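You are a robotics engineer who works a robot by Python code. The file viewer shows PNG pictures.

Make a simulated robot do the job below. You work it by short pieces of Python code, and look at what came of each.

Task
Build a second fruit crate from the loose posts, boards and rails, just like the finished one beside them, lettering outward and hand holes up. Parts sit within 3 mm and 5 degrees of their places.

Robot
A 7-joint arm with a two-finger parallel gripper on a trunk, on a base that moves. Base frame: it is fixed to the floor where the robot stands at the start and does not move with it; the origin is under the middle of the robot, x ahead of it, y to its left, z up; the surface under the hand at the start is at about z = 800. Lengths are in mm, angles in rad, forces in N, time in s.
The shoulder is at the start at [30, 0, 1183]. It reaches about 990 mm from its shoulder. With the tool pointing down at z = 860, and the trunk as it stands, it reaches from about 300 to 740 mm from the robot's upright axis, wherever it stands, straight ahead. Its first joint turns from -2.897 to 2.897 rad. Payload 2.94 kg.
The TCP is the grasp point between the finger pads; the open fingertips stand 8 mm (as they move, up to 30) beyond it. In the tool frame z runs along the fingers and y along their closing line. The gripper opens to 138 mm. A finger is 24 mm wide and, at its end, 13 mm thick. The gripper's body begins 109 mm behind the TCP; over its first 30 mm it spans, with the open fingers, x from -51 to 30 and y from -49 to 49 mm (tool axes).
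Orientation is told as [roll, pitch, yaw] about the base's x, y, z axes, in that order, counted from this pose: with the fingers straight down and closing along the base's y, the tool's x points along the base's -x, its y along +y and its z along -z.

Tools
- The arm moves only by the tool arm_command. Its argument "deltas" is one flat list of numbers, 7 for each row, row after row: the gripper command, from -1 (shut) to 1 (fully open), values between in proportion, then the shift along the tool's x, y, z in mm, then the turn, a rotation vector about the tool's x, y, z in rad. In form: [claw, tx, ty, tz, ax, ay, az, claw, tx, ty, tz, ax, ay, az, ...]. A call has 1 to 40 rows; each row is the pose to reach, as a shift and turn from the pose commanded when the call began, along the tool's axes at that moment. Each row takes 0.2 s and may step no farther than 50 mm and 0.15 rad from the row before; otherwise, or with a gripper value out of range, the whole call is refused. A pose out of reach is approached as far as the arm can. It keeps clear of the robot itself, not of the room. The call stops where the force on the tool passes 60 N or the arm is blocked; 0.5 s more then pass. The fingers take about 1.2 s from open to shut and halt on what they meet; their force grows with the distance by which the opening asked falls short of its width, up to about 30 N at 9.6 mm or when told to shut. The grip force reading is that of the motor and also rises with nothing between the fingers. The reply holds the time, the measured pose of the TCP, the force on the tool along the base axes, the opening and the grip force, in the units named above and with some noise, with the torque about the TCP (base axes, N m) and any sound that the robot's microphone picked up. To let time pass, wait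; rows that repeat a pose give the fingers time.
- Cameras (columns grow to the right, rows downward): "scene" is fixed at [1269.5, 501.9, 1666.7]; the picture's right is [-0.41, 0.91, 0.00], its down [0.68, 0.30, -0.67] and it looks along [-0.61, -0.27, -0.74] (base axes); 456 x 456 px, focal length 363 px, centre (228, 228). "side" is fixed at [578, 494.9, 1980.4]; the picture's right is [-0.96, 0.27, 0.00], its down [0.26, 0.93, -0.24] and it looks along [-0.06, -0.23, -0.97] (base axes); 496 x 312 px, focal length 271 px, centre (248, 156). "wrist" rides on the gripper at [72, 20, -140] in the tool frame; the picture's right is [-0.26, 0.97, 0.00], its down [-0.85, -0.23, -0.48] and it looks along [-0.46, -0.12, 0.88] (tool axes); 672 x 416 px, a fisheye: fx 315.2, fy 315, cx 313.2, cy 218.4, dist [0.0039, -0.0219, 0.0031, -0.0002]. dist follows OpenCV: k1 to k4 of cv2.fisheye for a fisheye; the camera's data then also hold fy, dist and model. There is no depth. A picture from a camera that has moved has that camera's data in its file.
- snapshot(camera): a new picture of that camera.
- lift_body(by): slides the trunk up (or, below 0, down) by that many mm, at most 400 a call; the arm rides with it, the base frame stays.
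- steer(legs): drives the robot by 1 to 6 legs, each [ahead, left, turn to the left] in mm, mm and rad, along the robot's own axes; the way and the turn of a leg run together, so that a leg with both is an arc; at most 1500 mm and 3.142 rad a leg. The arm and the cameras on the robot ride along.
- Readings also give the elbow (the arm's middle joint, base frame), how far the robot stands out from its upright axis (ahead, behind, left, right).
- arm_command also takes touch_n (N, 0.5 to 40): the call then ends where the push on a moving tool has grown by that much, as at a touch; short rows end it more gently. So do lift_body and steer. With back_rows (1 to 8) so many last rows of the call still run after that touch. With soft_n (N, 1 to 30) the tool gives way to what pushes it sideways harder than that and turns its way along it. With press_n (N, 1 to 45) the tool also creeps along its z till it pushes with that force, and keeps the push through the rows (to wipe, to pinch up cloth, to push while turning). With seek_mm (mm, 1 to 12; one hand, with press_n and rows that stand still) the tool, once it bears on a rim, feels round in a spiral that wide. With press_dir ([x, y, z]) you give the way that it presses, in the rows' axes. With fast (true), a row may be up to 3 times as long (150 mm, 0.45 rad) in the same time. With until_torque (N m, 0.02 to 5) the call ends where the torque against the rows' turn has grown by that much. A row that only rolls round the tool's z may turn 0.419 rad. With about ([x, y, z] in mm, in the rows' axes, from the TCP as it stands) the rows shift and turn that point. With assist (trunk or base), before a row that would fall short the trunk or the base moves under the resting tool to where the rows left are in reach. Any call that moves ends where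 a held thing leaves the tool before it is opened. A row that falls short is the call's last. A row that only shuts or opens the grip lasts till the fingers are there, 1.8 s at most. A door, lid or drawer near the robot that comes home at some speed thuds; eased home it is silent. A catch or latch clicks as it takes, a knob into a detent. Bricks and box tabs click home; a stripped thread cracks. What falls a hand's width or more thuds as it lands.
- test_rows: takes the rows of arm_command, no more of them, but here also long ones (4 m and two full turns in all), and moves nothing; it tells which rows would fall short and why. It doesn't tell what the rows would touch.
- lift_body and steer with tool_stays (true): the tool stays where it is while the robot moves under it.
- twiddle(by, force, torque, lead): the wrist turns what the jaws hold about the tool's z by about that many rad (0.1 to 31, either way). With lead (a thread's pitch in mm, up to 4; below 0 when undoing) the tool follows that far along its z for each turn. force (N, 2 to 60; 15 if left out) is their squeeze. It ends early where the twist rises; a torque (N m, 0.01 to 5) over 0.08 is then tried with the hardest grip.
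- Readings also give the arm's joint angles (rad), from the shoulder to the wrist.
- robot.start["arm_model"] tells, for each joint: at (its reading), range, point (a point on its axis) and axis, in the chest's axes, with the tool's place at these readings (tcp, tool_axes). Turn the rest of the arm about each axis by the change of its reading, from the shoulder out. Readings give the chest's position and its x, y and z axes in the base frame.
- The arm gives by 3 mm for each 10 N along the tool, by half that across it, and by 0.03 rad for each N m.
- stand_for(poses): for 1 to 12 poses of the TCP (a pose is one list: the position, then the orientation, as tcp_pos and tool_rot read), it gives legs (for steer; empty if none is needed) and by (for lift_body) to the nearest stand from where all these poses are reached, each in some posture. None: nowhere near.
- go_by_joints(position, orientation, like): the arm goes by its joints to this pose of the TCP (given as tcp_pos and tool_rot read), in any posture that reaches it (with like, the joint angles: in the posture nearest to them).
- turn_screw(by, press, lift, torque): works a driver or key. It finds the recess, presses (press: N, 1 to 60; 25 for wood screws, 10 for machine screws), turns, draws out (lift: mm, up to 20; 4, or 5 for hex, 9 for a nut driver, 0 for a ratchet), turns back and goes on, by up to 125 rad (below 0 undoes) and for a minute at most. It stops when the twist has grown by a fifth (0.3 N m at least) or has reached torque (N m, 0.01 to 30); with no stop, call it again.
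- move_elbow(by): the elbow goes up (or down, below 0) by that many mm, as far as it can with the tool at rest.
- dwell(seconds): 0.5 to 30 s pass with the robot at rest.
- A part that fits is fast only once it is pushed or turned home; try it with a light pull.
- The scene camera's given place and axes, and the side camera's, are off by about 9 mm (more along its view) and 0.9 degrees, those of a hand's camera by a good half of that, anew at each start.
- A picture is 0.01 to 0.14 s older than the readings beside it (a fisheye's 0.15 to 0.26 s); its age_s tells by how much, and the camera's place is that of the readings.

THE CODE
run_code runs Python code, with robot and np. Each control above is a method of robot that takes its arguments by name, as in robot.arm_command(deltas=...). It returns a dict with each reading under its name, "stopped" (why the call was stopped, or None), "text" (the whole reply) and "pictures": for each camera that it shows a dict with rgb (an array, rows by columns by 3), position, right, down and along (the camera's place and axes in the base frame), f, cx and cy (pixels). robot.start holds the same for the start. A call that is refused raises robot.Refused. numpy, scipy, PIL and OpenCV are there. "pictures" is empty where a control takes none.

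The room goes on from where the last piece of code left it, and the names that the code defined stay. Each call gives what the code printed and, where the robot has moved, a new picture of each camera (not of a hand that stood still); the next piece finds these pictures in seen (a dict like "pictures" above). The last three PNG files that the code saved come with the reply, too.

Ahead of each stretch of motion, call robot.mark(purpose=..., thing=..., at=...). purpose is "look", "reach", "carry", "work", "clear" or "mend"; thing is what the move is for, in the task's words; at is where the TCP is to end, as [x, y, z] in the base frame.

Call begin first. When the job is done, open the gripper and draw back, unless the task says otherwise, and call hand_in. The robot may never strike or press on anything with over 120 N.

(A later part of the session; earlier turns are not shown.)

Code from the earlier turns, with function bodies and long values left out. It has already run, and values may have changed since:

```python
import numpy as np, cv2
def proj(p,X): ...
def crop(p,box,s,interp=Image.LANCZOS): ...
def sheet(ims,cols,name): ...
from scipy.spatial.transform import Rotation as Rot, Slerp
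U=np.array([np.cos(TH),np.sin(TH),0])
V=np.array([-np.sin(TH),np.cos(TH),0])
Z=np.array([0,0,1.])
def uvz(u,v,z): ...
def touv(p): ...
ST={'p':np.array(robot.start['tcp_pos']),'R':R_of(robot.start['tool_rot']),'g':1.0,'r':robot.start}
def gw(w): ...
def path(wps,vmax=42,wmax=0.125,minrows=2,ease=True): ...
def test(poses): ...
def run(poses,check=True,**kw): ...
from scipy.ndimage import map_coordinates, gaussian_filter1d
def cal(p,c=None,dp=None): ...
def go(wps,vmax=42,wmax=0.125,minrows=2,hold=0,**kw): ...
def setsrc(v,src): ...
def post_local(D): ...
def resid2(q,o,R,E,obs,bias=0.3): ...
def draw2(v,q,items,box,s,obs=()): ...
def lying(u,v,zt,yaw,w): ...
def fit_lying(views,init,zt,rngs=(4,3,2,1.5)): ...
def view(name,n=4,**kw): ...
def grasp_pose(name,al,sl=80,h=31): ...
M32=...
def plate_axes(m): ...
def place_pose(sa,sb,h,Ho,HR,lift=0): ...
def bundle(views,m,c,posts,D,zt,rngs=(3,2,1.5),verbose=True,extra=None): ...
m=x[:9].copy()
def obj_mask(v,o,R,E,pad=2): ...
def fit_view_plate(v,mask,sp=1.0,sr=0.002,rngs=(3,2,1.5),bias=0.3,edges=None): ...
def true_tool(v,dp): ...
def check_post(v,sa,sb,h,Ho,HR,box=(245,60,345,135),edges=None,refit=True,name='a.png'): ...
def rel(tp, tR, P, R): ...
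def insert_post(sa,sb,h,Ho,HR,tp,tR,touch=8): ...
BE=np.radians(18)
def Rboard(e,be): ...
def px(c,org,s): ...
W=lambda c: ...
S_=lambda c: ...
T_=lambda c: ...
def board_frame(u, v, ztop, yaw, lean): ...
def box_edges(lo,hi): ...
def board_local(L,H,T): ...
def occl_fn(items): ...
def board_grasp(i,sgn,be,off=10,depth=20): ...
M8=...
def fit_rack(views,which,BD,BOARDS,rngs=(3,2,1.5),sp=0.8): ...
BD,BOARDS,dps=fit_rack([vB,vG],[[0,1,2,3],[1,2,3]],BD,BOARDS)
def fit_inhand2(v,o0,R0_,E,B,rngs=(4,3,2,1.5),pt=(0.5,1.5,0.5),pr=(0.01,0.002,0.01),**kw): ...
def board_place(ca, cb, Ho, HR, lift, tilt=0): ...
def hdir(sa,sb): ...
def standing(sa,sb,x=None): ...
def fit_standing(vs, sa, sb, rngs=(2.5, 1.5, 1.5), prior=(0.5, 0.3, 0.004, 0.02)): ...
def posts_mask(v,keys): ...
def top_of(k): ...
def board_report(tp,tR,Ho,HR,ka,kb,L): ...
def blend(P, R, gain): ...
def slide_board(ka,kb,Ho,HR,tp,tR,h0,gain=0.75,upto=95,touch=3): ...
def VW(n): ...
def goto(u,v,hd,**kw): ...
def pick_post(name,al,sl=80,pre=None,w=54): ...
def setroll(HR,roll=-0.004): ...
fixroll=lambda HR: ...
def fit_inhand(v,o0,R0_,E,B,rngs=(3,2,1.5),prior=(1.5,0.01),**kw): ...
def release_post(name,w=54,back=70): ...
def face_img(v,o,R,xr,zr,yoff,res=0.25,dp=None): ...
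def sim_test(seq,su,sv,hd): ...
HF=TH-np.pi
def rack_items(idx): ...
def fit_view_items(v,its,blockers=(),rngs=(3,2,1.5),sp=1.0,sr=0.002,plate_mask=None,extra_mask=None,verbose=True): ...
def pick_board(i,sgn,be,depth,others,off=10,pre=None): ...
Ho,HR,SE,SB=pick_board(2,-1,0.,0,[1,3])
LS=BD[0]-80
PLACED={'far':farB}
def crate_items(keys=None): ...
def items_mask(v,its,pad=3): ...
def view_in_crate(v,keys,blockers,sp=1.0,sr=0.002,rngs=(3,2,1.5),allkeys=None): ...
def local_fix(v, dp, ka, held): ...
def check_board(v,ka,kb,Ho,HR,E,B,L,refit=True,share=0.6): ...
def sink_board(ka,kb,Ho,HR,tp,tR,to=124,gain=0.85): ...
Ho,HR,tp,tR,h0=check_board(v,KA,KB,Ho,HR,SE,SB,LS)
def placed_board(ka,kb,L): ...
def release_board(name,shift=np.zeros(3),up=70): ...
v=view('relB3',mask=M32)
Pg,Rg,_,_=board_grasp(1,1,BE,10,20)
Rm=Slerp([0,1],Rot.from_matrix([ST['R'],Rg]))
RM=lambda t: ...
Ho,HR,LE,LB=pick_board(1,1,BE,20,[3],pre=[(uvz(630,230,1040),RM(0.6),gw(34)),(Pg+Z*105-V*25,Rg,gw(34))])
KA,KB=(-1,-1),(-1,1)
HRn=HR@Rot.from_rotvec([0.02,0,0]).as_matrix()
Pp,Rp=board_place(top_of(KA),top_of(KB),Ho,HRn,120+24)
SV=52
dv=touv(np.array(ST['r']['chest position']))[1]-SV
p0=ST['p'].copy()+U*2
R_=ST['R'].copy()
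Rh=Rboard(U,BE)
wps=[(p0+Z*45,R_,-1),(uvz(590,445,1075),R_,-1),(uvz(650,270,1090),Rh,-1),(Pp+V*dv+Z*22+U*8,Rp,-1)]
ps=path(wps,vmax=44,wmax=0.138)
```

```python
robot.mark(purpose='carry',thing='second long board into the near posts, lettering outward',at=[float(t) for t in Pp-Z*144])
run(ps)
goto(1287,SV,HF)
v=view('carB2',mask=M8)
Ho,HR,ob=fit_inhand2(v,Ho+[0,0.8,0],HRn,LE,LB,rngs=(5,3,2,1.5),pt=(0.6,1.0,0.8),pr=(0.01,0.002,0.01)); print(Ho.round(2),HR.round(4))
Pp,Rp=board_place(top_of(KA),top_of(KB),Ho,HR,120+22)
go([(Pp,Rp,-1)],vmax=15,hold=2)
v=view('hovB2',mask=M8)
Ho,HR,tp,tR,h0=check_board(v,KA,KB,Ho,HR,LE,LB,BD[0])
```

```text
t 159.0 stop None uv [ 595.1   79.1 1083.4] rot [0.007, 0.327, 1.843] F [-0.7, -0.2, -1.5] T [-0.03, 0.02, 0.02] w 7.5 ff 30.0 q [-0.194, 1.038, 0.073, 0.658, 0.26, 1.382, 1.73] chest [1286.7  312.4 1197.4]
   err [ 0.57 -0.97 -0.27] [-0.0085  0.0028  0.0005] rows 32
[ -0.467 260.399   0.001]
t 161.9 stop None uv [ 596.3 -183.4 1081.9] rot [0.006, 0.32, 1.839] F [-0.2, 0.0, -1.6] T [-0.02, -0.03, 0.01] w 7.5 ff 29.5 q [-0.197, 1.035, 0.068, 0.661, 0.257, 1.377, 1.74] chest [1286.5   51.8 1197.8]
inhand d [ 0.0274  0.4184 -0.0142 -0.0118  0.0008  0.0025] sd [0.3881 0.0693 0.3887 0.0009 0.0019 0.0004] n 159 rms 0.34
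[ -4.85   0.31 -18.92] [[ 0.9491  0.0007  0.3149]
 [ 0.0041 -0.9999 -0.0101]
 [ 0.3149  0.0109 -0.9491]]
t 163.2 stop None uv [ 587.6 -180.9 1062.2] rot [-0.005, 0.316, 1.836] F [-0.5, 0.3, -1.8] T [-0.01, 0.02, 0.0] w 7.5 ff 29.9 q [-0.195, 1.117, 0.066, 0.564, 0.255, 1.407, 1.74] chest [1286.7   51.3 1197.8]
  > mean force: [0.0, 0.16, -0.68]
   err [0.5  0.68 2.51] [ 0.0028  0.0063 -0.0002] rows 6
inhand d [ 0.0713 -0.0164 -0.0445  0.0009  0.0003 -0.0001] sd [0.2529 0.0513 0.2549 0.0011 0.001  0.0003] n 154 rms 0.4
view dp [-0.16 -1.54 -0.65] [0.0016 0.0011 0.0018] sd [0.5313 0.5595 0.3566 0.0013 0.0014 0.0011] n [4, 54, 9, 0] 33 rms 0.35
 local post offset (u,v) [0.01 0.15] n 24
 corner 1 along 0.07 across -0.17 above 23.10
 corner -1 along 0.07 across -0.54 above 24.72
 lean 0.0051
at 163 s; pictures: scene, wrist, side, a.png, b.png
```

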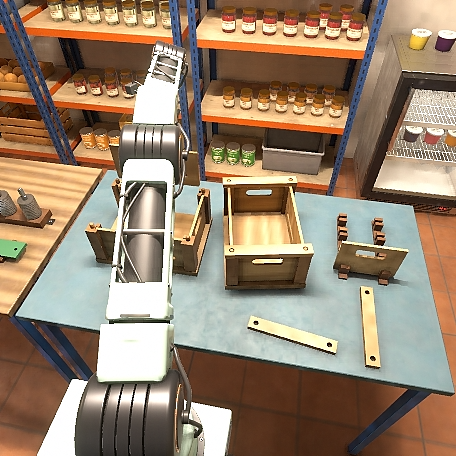

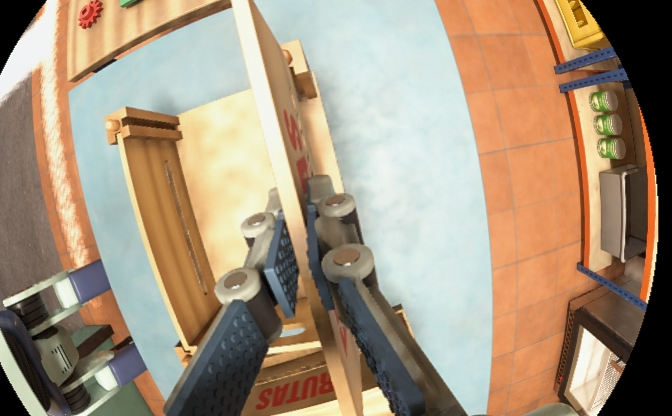

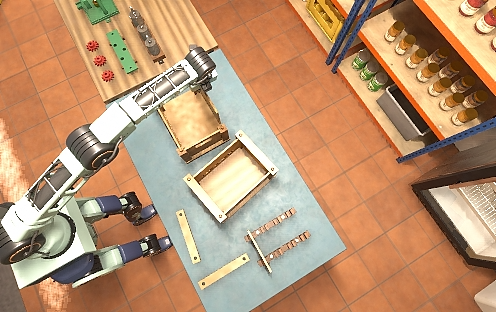

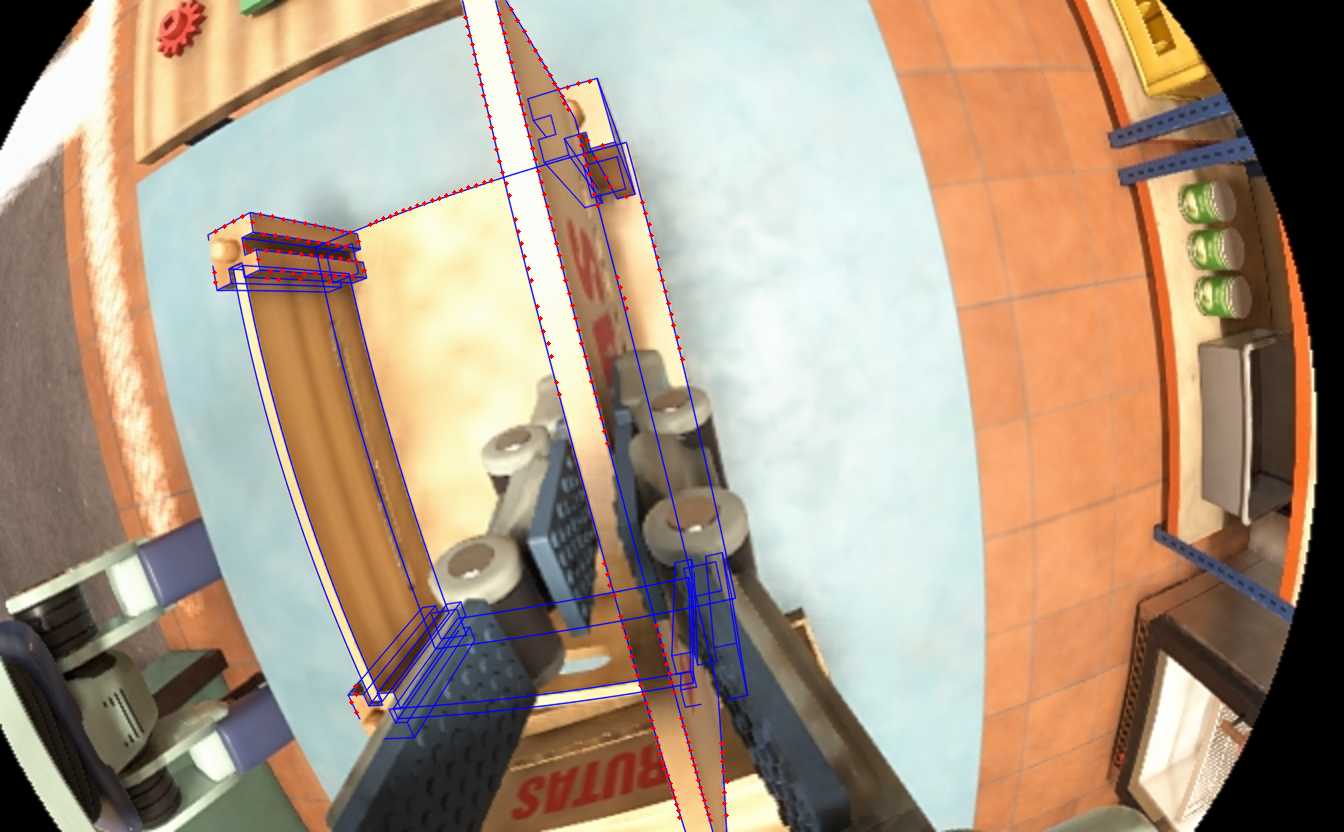

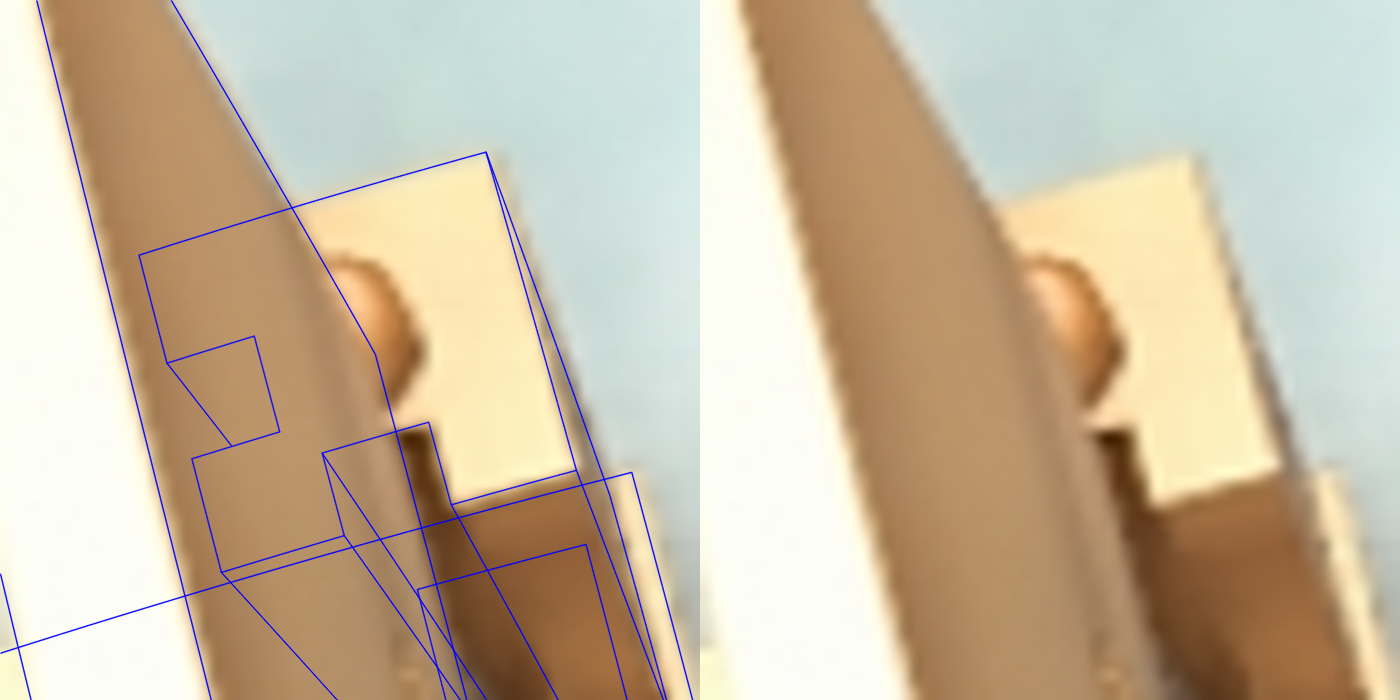

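```python
v=VW('hovB2'); v1=VW('hovB1')
Ho_,HR_,ob=fit_inhand2(v,Ho,HR,LE,LB,rngs=(1.5,1.5),pt=(0.3,0.5,0.3),pr=(0.01,0.001,0.01))
bx=(255,30,335,190)
sheet([draw2(v,cal(v),[(v['tp']+v['tR']@Ho_,v['tR']@HR_,LE,LB)],bx,7,ob),crop(v,bx,7),crop(v1,bx,7),crop(VW('carB2'),bx,7)],4,'a.png')
# intensity profiles across the bottom edge
for vv in (v,VW('carB2'),v1,VW('hovB1b')):
    q=cal(vv); o=vv['tp']+vv['tR']@Ho_; R=vv['tR']@HR_
    for xs in ((105,115),(60,80),(20,40)):
        ys=np.arange(-3,3.1,0.5); P=np.array([[o+R@np.array([x,-3.6-y,-117]) for x in np.linspace(*xs,8)] for y in ys]); uv=proj(q,P)
        print(vv['name'],xs,map_coordinates(vv['rgb'][...,0].astype(float),[uv[...,1],uv[...,0]],order=1).mean(1).round().astype(int))
```

```text
inhand d [ 0.0457  0.0044 -0.0135  0.0004  0.0004  0.0001] sd [0.2523 0.0508 0.2533 0.001  0.001  0.0003] n 154 rms 0.39
hovB2 (105, 115) [170 175 180 182 177 164 139 115 101  98 108 130 161]
hovB2 (60, 80) [182 180 176 172 169 169 171 176 181 186 190 195 200]
hovB2 (20, 40) [144 148 149 149 149 150 153 157 162 165 169 173 178]
carB2 (105, 115) [183 189 192 194 196 204 225 244 250 245 234 219 198]
carB2 (60, 80) [205 193 186 181 179 184 193 204 213 217 221 224 227]
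carB2 (20, 40) [159 160 161 161 162 170 183 197 206 210 211 213 215]
hovB1 (105, 115) [109 106  97  87  79  76  77  77  77  81  91 105 118]
hovB1 (60, 80) [104 123 164 208 239 249 250 249 248 247 247 246 245]
hovB1 (20, 40) [110 119 143 170 195 206 211 213 214 215 216 218 219]
hovB1b (105, 115) [108 104  95  84  78  80  87  92  95  98 101 103 107]
hovB1b (60, 80) [105 124 165 207 236 244 245 244 243 242 242 241 241]
hovB1b (20, 40) [105 115 139 167 194 205 210 211 213 214 215 217 219]
at 163 s; pictures: none, as the robot has not moved
```

View /workdir/runs/start0/a.png

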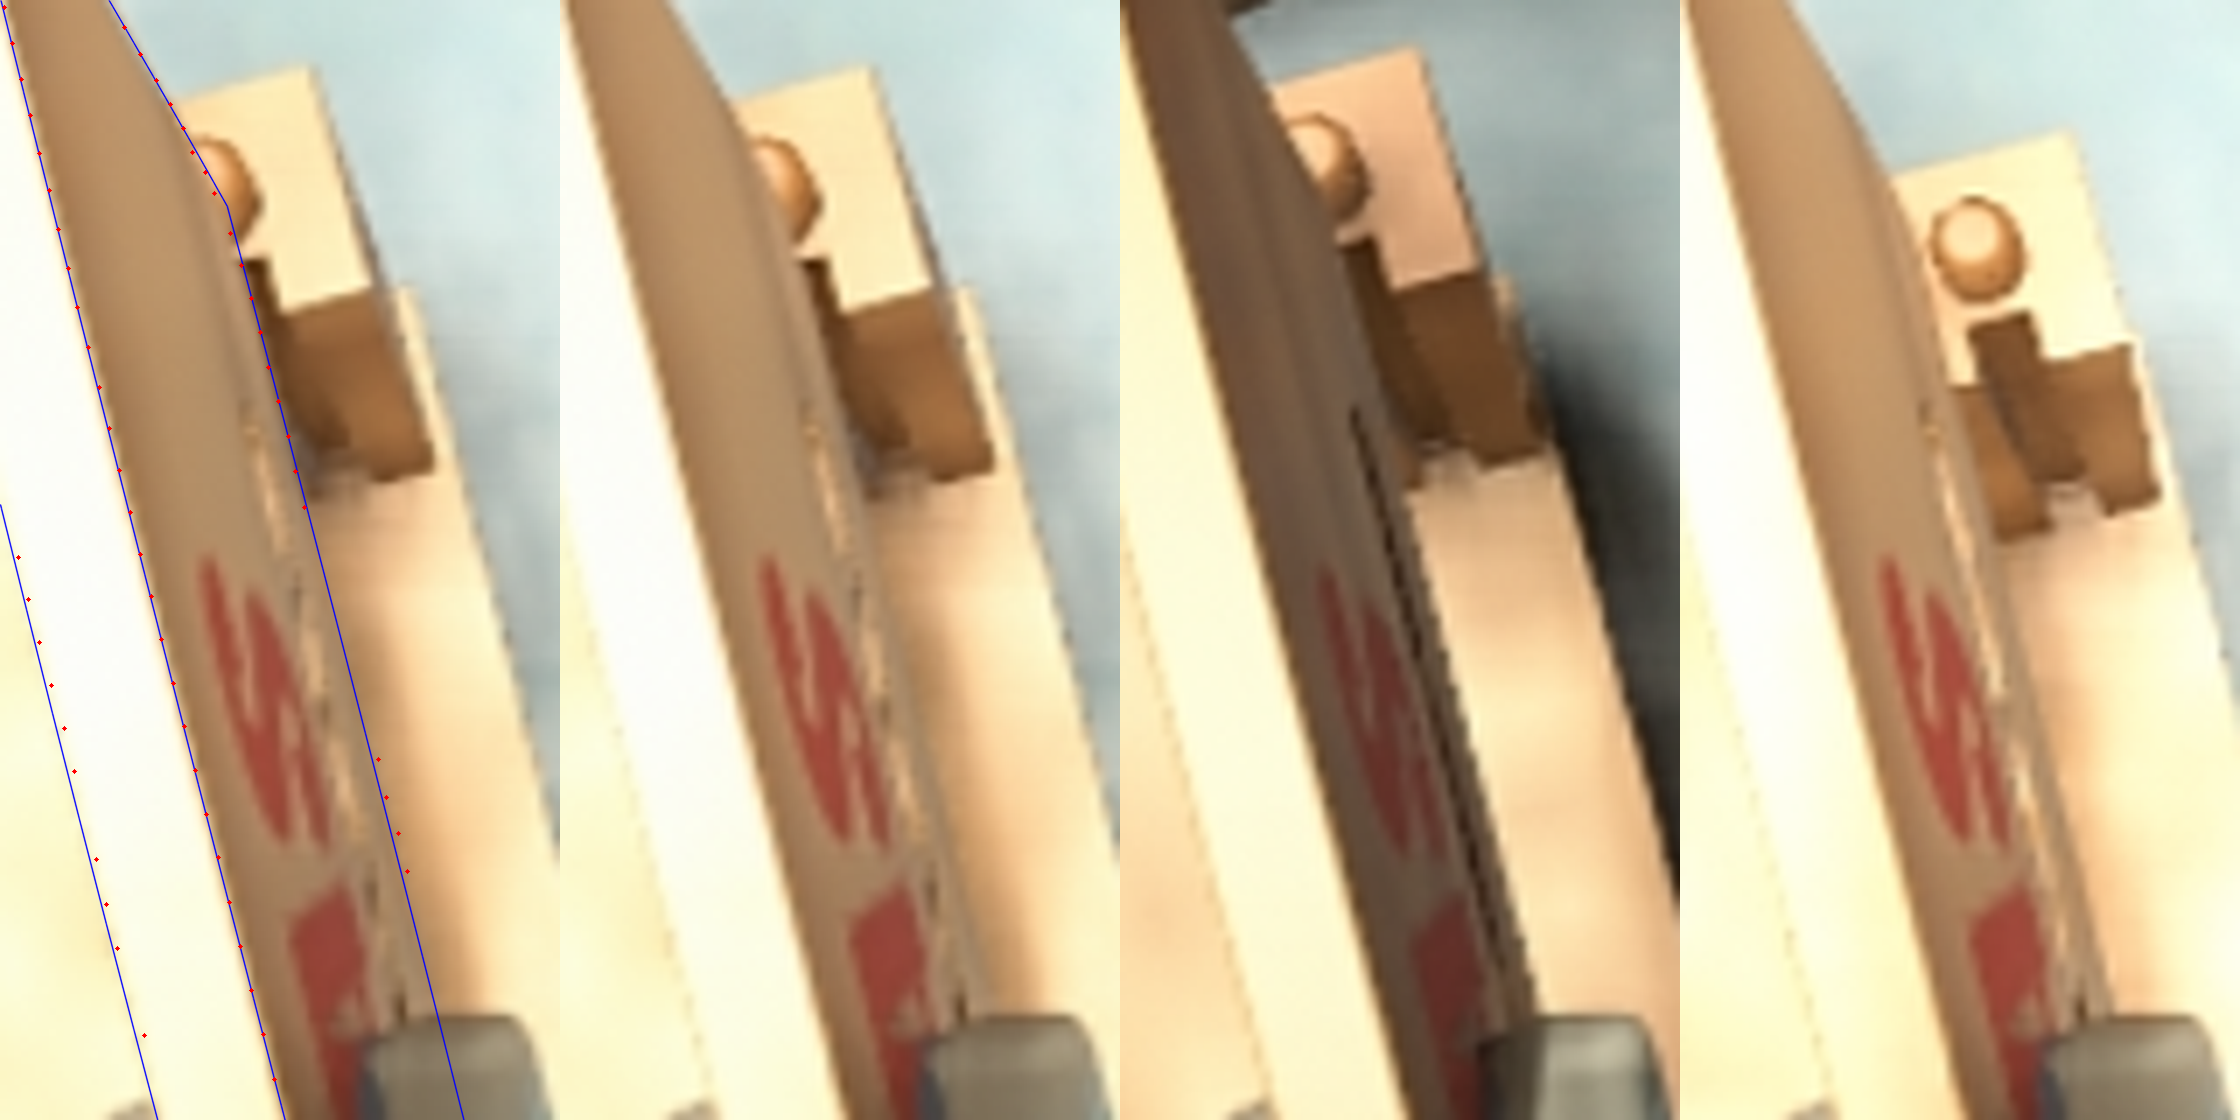

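```python
sink_board(KA,KB,Ho,HR,tp,tR)
v=view('hovB2b',mask=M8)
Ho,HR,tp,tR,h0=check_board(v,KA,KB,Ho,HR,LE,LB,BD[0])
```

```text
t 164.6 stop None uv [ 587.6 -180.7 1040.5] rot [-0.018, 0.325, 1.832] F [0.8, -0.2, -1.3] T [-0.02, 0.0, 0.03] w 7.5 ff 30.2 q [-0.19, 1.136, 0.072, 0.586, 0.262, 1.377, 1.726] chest [1286.8   51.3 1197.8]
  > mean force: [0.32, -0.06, -1.49]
   err [ 0.2  -0.39 -1.86] [-0.0013 -0.0086  0.0014] rows 6
inhand d [ 0.1663 -0.0005 -0.0348  0.0008  0.      0.0001] sd [0.2795 0.0507 0.254  0.001  0.0009 0.0003] n 146 rms 0.35
view dp [-0.71 -1.41  0.37] [0.0022 0.0035 0.0026] sd [0.5055 0.478  0.3299 0.0012 0.0015 0.001 ] n [6, 60, 19, 0] 35 rms 0.4
 local post offset (u,v) [0.01 0.15] n 25
 corner 1 along 0.49 across 0.24 above 3.23
 corner -1 along 0.49 across -0.38 above 2.93
 lean -0.0058
at 165 s; pictures: scene, wrist, side, a.png, b.png
```

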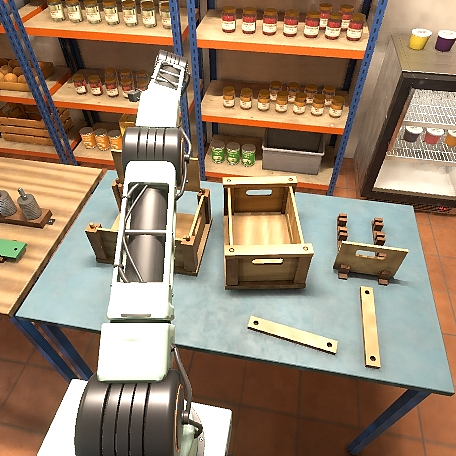

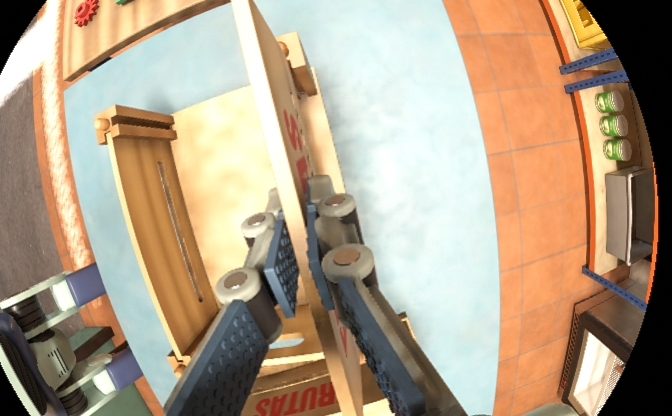

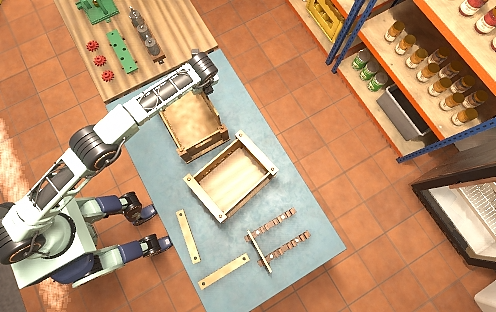

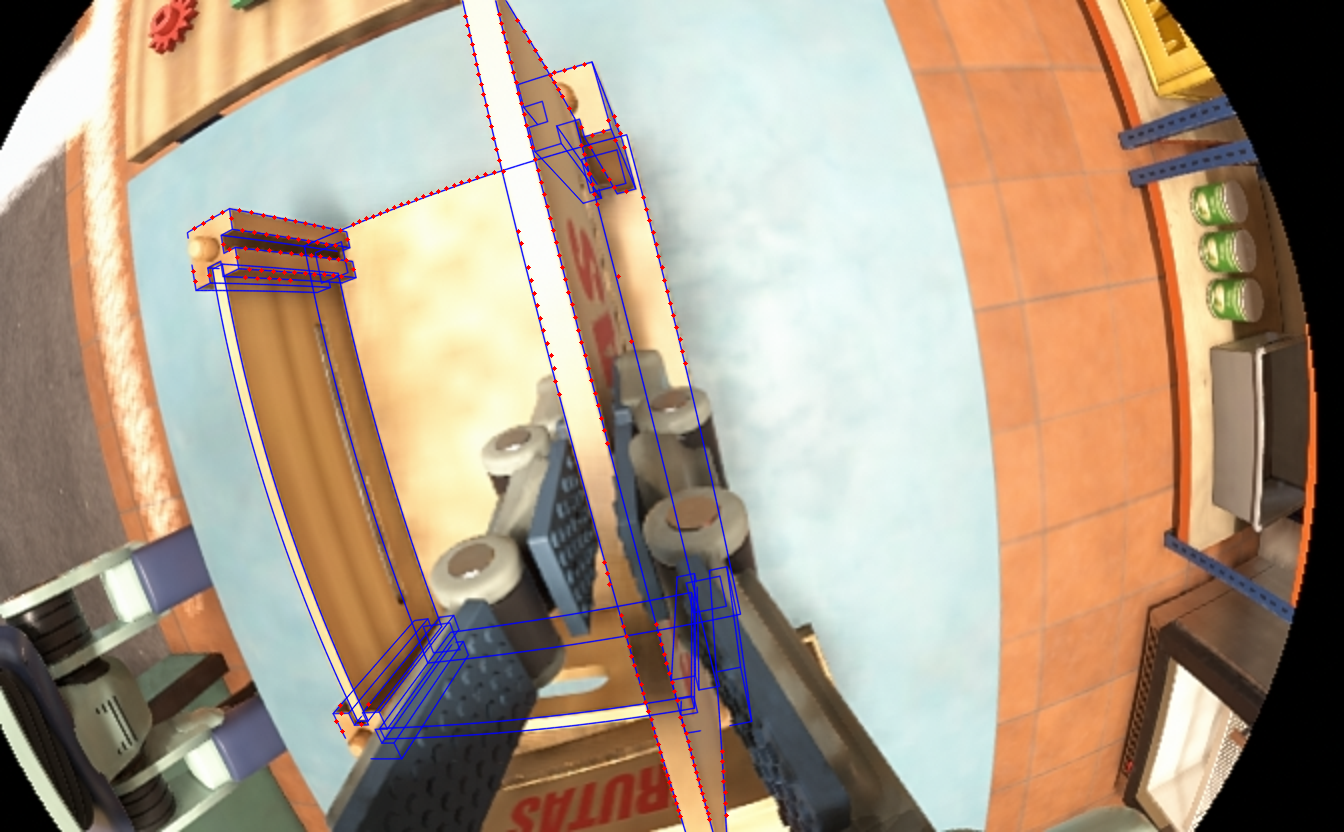

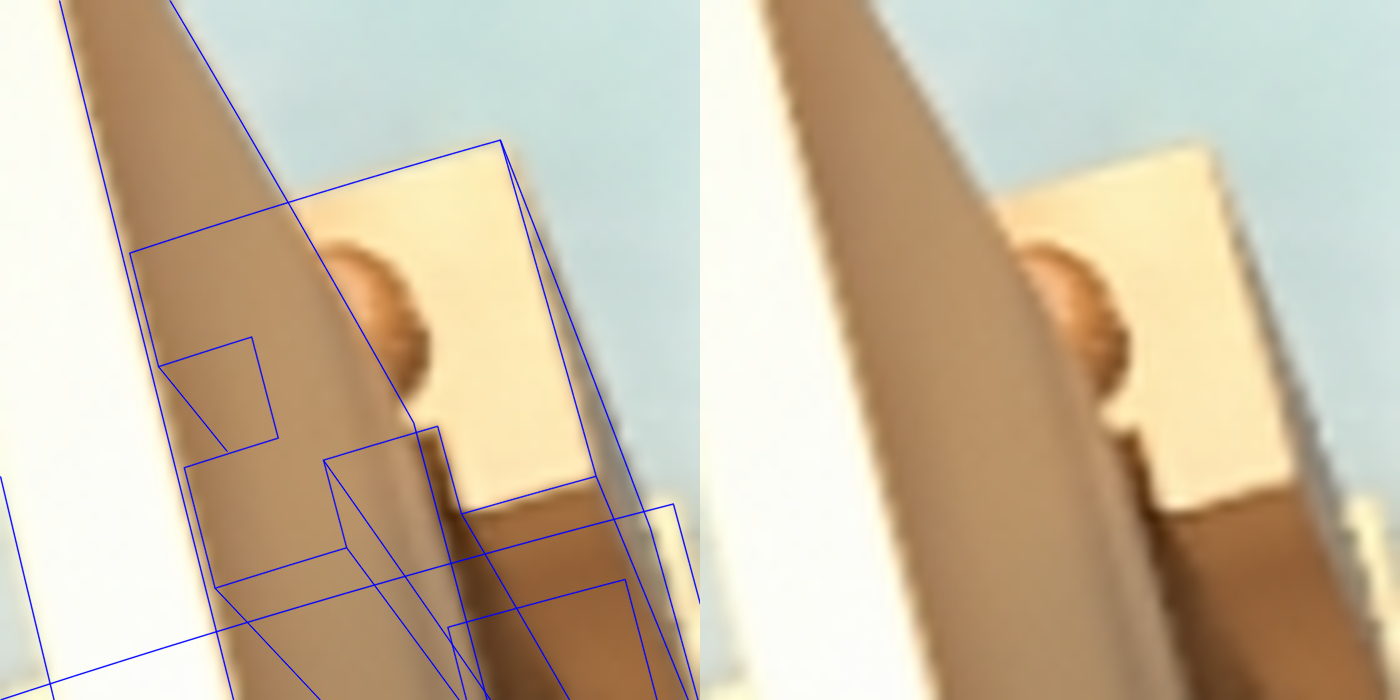

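```python
r=slide_board(KA,KB,Ho,HR,tp,tR,h0,gain=0.5,upto=-5)
v=view('inB2',mask=M8)
_=check_board(v,KA,KB,Ho,HR,LE,LB,BD[0],refit=False)
```

```text
t 171.0 stop stopped in row 29: the force on the tool changed by as much as was asked; the commanded pose now lies on the row's line, as far along as the tool got uv [ 585.5 -181.9  918.2] rot [-0.017, 0.322, 1.831] F [-0.2, 0.0, 0.1] T [0.04, 0.02, -0.02] w 7.5 ff 30.0 q [-0.188, 1.274, 0.073, 0.668, 0.272, 1.168, 1.658] chest [1286.8   51.4 1197.7]
  > stopped in row 29: the force on the tool changed by as much as was asked; the commanded pose now lies on the row's line, as far along as the tool got
   err [-2.47 -1.4   5.79] [ 0.0028 -0.0013 -0.0001] rows 29
board bottom now 0.8
view dp [ 1.39 -0.8  -0.79] [0.0009 0.0013 0.0031] sd [0.2274 0.2338 0.2632 0.0009 0.0011 0.0007] n [21, 94, 33, 4] 41 rms 0.63
 local post offset (u,v) [-0.29 -0.19] n 9
 corner 1 along 1.01 across 0.58 above -120.35
 corner -1 along 1.01 across 0.16 above -120.38
 lean -0.0066
at 171 s; pictures: scene, wrist, side, a.png, b.png
```

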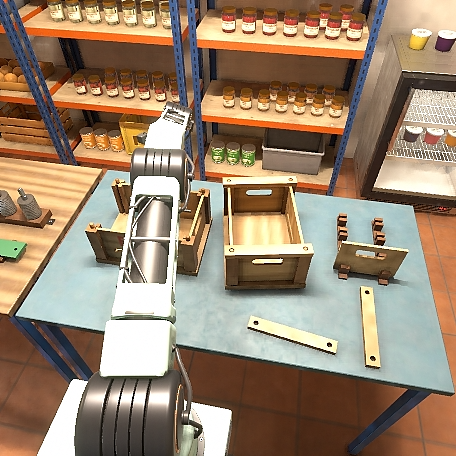

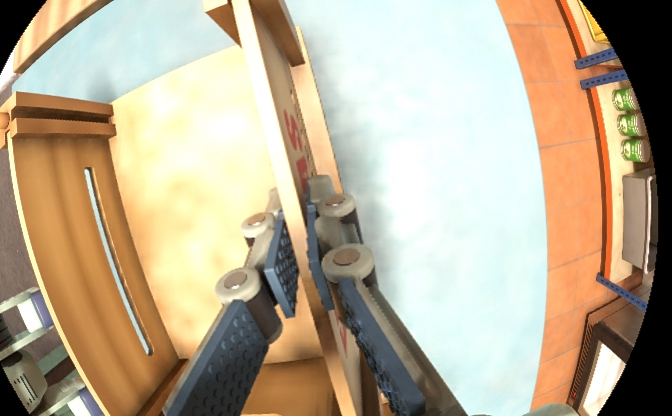

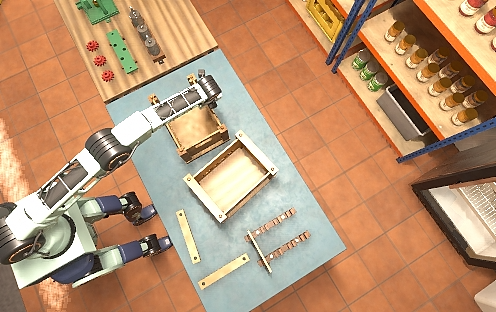

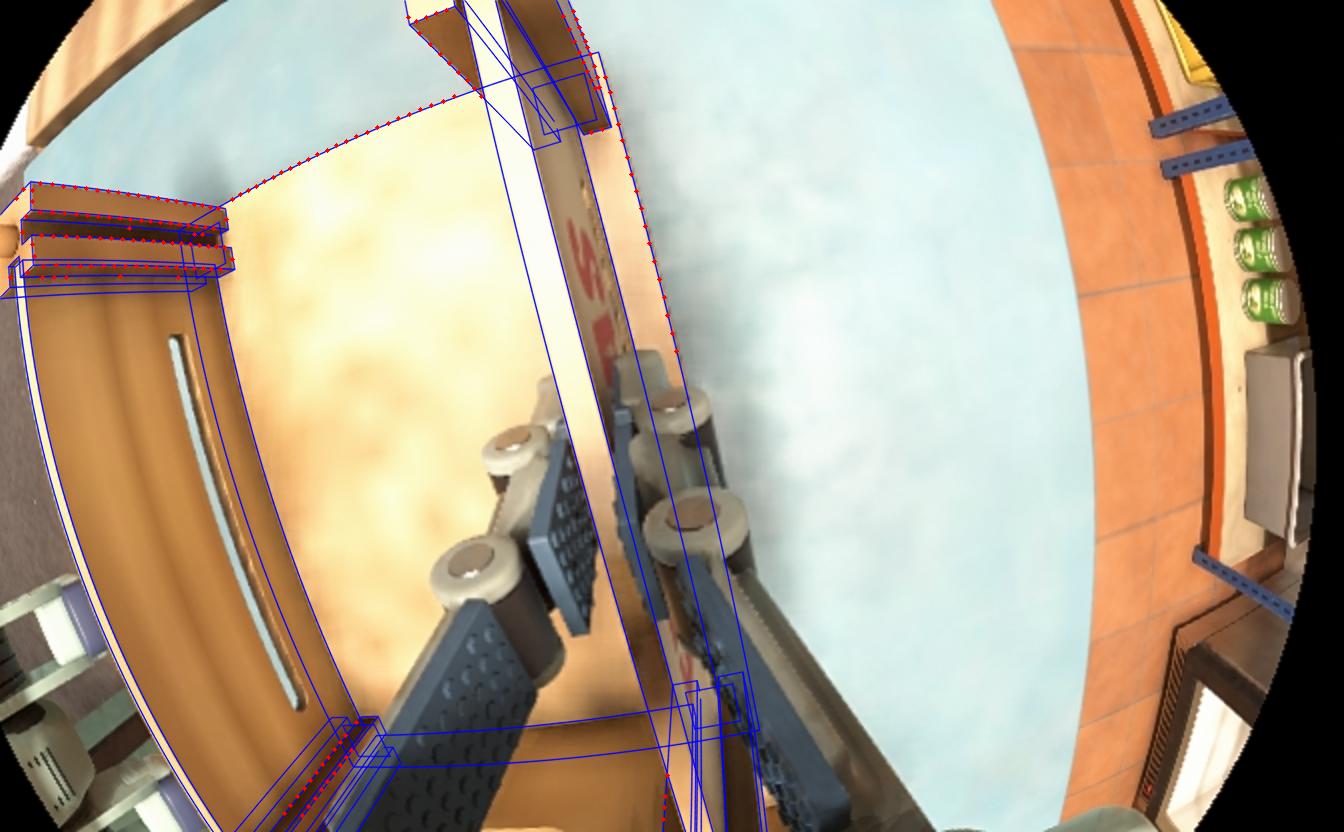

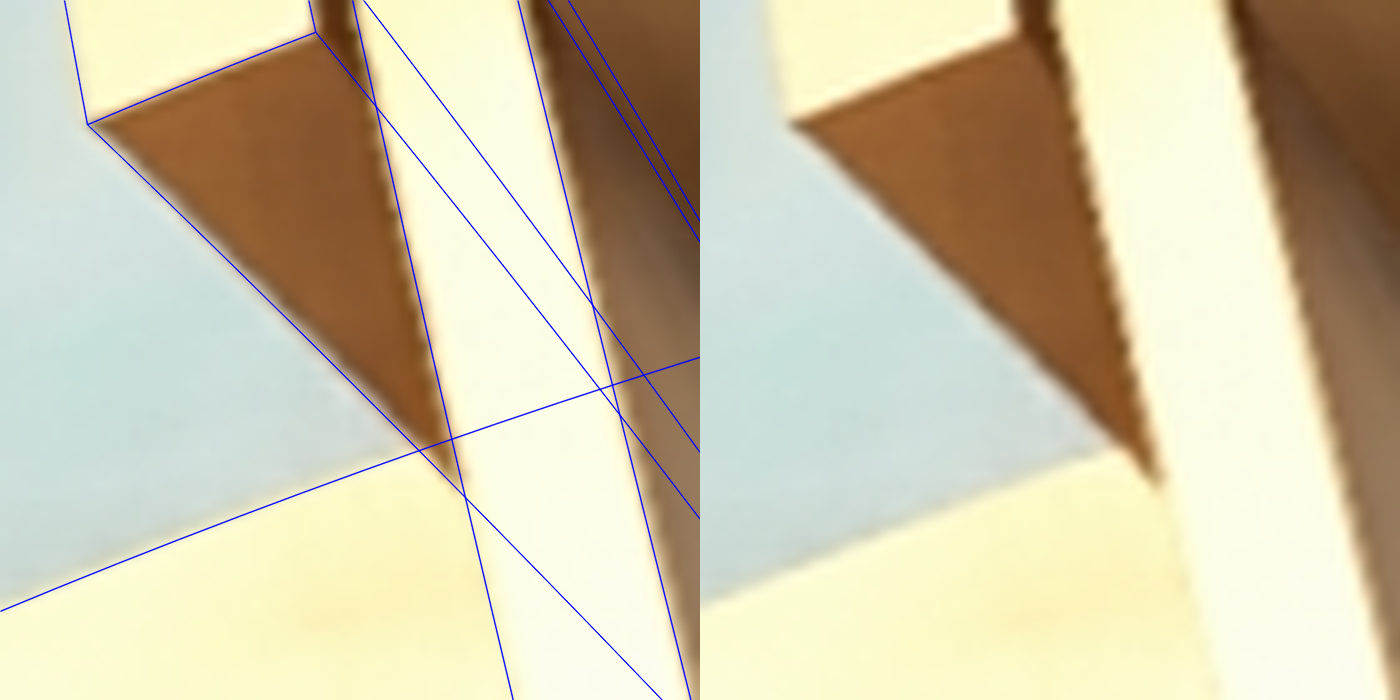

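```python
PLACED['near']=placed_board(KA,KB,BD[0])
release_board('near long board',up=85)
v=view('relB2',mask=M32)
Pg,Rg,_,_=board_grasp(3,-1,0.,10,0)
robot.mark(purpose='reach',thing='last short board',at=[float(t) for t in Pg])
Rm=Slerp([0,1],Rot.from_matrix([ST['R'],Rg])); RM=lambda t:Rm(t).as_matrix()
go([(uvz(660,120,1030),RM(0.6),gw(34)),(Pg+Z*85-V*40,Rg,gw(34)),(Pg+Z*55,Rg,gw(34))],vmax=46,hold=1)
v=view('preB4',mask=M32)
dp,ob=fit_view_items(v,rack_items([3]),sp=2)
draw2(v,cal(v,None,dp),rack_items([3]),(200,0,420,320),4,ob).save('a.png')
assert np.linalg.norm(dp[:3])<6
tp,tR=true_tool(v,dp); off=(tp-v['tp']); print('reading offset',touv(off).round(2))
```

```text
t 172.5 stop None uv [ 585.2 -182.4 1002.4] rot [-0.015, 0.322, 1.831] F [-0.4, -0.5, -0.2] T [-0.02, -0.03, -0.04] w 31.8 ff 0.2 q [-0.192, 1.161, 0.065, 0.646, 0.271, 1.292, 1.702] chest [1286.6   51.3 1197.7]
   err [-0.32 -0.44 -0.8 ] [-0.0005  0.0018 -0.0006] rows 4
t 176.3 stop None uv [695.5 437.4 976.8] rot [0.004, 0.002, 1.823] F [0.7, 0.4, -0.6] T [0.01, 0.02, -0.01] w 33.5 ff 0.1 q [0.553, 1.114, -0.141, 0.778, 0.138, 1.257, 0.904] chest [1286.8   51.3 1197.8]
   err [ 2.67 -0.23 -3.51] [-0.0029  0.0034  0.0023] rows 17
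view dp [ 0.89 -0.95  1.67] [ 0.0001 -0.003   0.005 ] sd [0.274  0.4103 0.6186 0.0019 0.0013 0.0008] n [124] 0 rms 0.63
reading offset [ 0.92 -0.91  1.7 ]
at 176 s; pictures: scene, wrist, side, a.png
```

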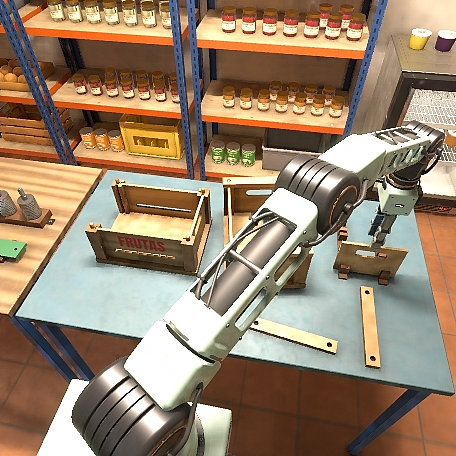

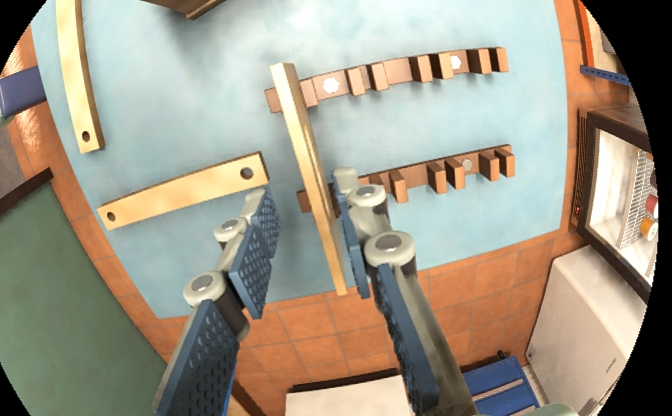

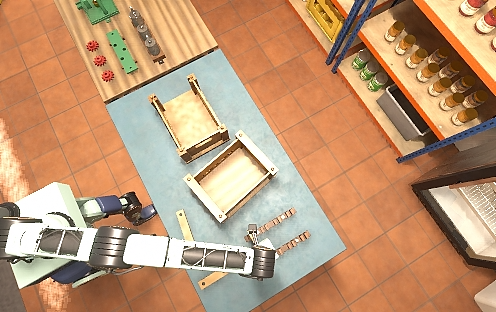

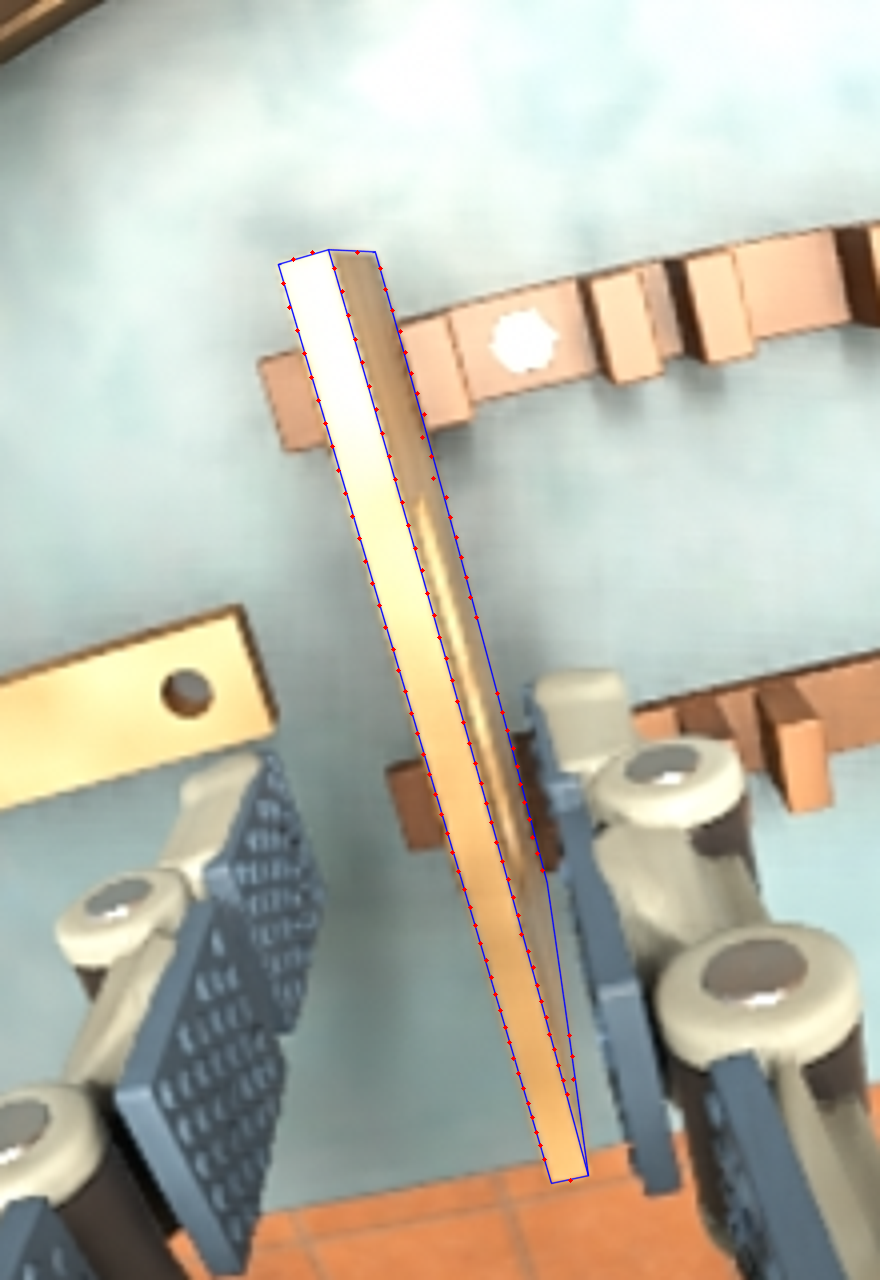

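```python
Pg,Rg,oB,RB=board_grasp(3,-1,0.,10,0)
ps=path([(Pg+Z*30,Rg,gw(34)),(Pg,Rg,gw(32))],vmax=28)
run(ps+[(Pg,Rg,gw(32)),(Pg,Rg,-1),(Pg,Rg,-1)])
v=view('gripB4',mask=M8)
o0=v['tR'].T@(oB-v['tp']); print(o0.round(2)); o0[1]=0.9
Ho,HR,ob=fit_inhand2(v,o0,v['tR'].T@RB,SE,SB,rngs=(4,3,2,1.5),pt=(1.5,1.5,1.5)); print(Ho.round(2),HR.round(4))
draw2(v,cal(v),[(v['tp']+v['tR']@Ho,v['tR']@HR,SE,SB)],(200,30,420,380),3,ob).save('a.png')
KA,KB=(1,-1),(-1,-1)
Pp,Rp=board_place(top_of(KA),top_of(KB),Ho,HR,120+22); print(touv(Pp))
p0=ST['p'].copy(); R_=ST['R'].copy(); Rm=Slerp([0,1],Rot.from_matrix([R_,Rp])); RM=lambda t:Rm(t).as_matrix()
wps=[(p0+Z*45,R_,-1),(p0+Z*160-V*12+U*8,R_,-1),(uvz(705,100,1106),RM(0.5),-1),(Pp+Z*24+V*35,RM(0.97),-1),(Pp,Rp,-1)]
ps=path(wps,vmax=45,wmax=0.135)
for P,R,g in ps[::2]: print(touv(P).round(),touv(P+R@(Ho+HR@np.array([-84,0,-117]))).round(),touv(P+R@(Ho+HR@np.array([84,0,-117]))).round())
print(len(ps),test(ps))
```

```text
t 178.6 stop None uv [693.2 438.1 927.4] rot [0.003, 0.004, 1.818] F [0.8, 0.5, 0.3] T [0.02, -0.01, -0.01] w 7.4 ff 29.9 q [0.552, 1.194, -0.14, 0.766, 0.145, 1.189, 0.911] chest [1286.7   51.3 1197.8]
  > mean force: [-0.12, 0.31, -0.14]
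   err [0.36 0.45 2.09] [-0.0046  0.0019 -0.0027] rows 7
[-9.56  0.39  2.05]
inhand d [-0.7704  0.0751 -0.033  -0.0027 -0.0005 -0.0025] sd [0.1029 0.073  0.3295 0.0009 0.0018 0.0008] n 84 rms 0.31
[-10.33   0.83   2.08] [[ 1.     -0.0002  0.0034]
 [-0.0002 -1.      0.0003]
 [ 0.0034 -0.0003 -1.    ]]
[ 691.69519003 -301.45931795 1078.23718538]
[693. 438. 942.] [692. 532. 823.] [692. 364. 823.]
[ 694.  437. 1016.] [693. 531. 896.] [693. 363. 896.]
[ 701.  427. 1086.] [699. 521. 967.] [700. 353. 967.]
[ 706.  393. 1095.] [689. 486. 976.] [717. 320. 976.]
[ 707.  321. 1101.] [674. 409. 982.] [731. 252. 982.]
[ 707.  230. 1104.] [658. 311. 985.] [743. 166. 985.]
[ 706.  138. 1106.] [643. 209. 987.] [753.  82. 987.]
[ 704.   61. 1106.] [631. 121. 987.] [760.  13. 987.]
[ 702.  -15. 1106.] [620.  33. 987.] [764. -55. 987.]
[ 698.  -92. 1105.] [611. -57. 986.] [ 766. -121.  986.]
[ 695. -167. 1104.] [ 603. -145.  985.] [ 766. -186.  985.]
[ 692. -238. 1103.] [ 598. -230.  984.] [ 765. -246.  984.]
[ 692. -293. 1086.] [ 597. -294.  967.] [ 765. -293.  967.]
26 every row is in reach
at 179 s; pictures: scene, wrist, side, a.png
```

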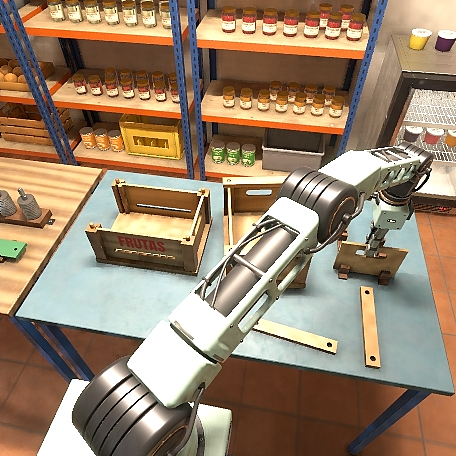

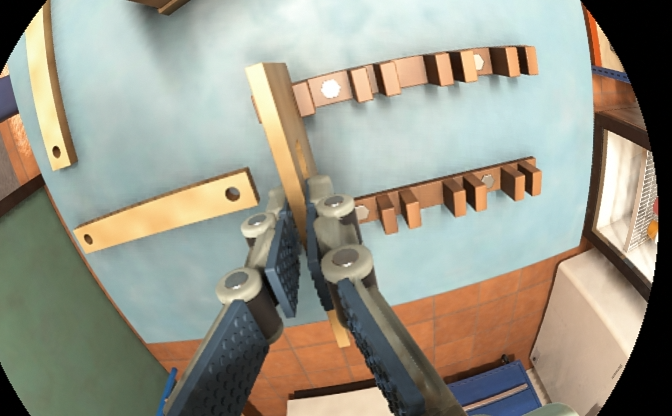

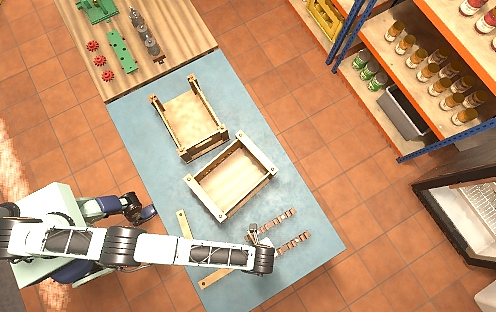

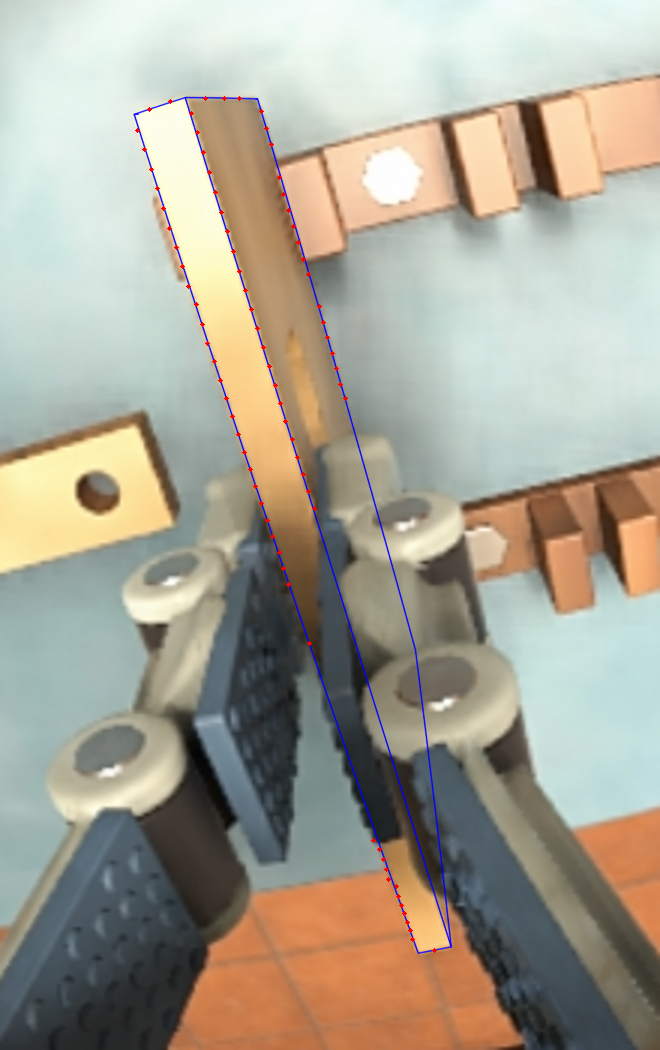

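```python
wps[-1]=(Pp+Z*2,Rp,-1)
ps=path(wps,vmax=45,wmax=0.135)
robot.mark(purpose='carry',thing='short board into the right posts, hand hole up',at=[float(t) for t in Pp-Z*142])
run(ps+[ps[-1]]*2)
v=view('hovB4',mask=M8)
Ho,HR,tp,tR,h0=check_board(v,KA,KB,Ho,HR,SE,SB,LS)
```

```text
t 184.3 stop None uv [ 692.  -300.9 1076.7] rot [-0.001, 0.008, -2.88] F [-0.1, 0.2, -0.9] T [0.03, 0.0, 0.0] w 7.4 ff 29.8 q [-0.463, 0.99, 0.255, 0.745, -0.209, 1.431, 0.62] chest [1286.7   51.3 1197.7]
  > mean force: [-0.21, -0.07, -0.93]
   err [ 0.26  0.52 -3.54] [ 0.0024 -0.0041  0.0014] rows 28
inhand d [-0.2026  0.2541 -0.1366 -0.0025 -0.0003 -0.0029] sd [0.1423 0.0609 0.2441 0.0007 0.001  0.0007] n 78 rms 0.36
view dp [ 0.57 -0.98 -0.01] [0.0012 0.0041 0.0042] sd [0.6627 0.5803 0.4504 0.0016 0.0022 0.0008] n [28, 15, 0, 18] 28 rms 1.15
 local post offset (u,v) [-0.08  0.36] n 41
 corner 1 along 0.25 across -0.15 above 20.70
 corner -1 along 0.25 across -0.61 above 20.50
 lean -0.001
at 184 s; pictures: scene, wrist, side, a.png, b.png
```

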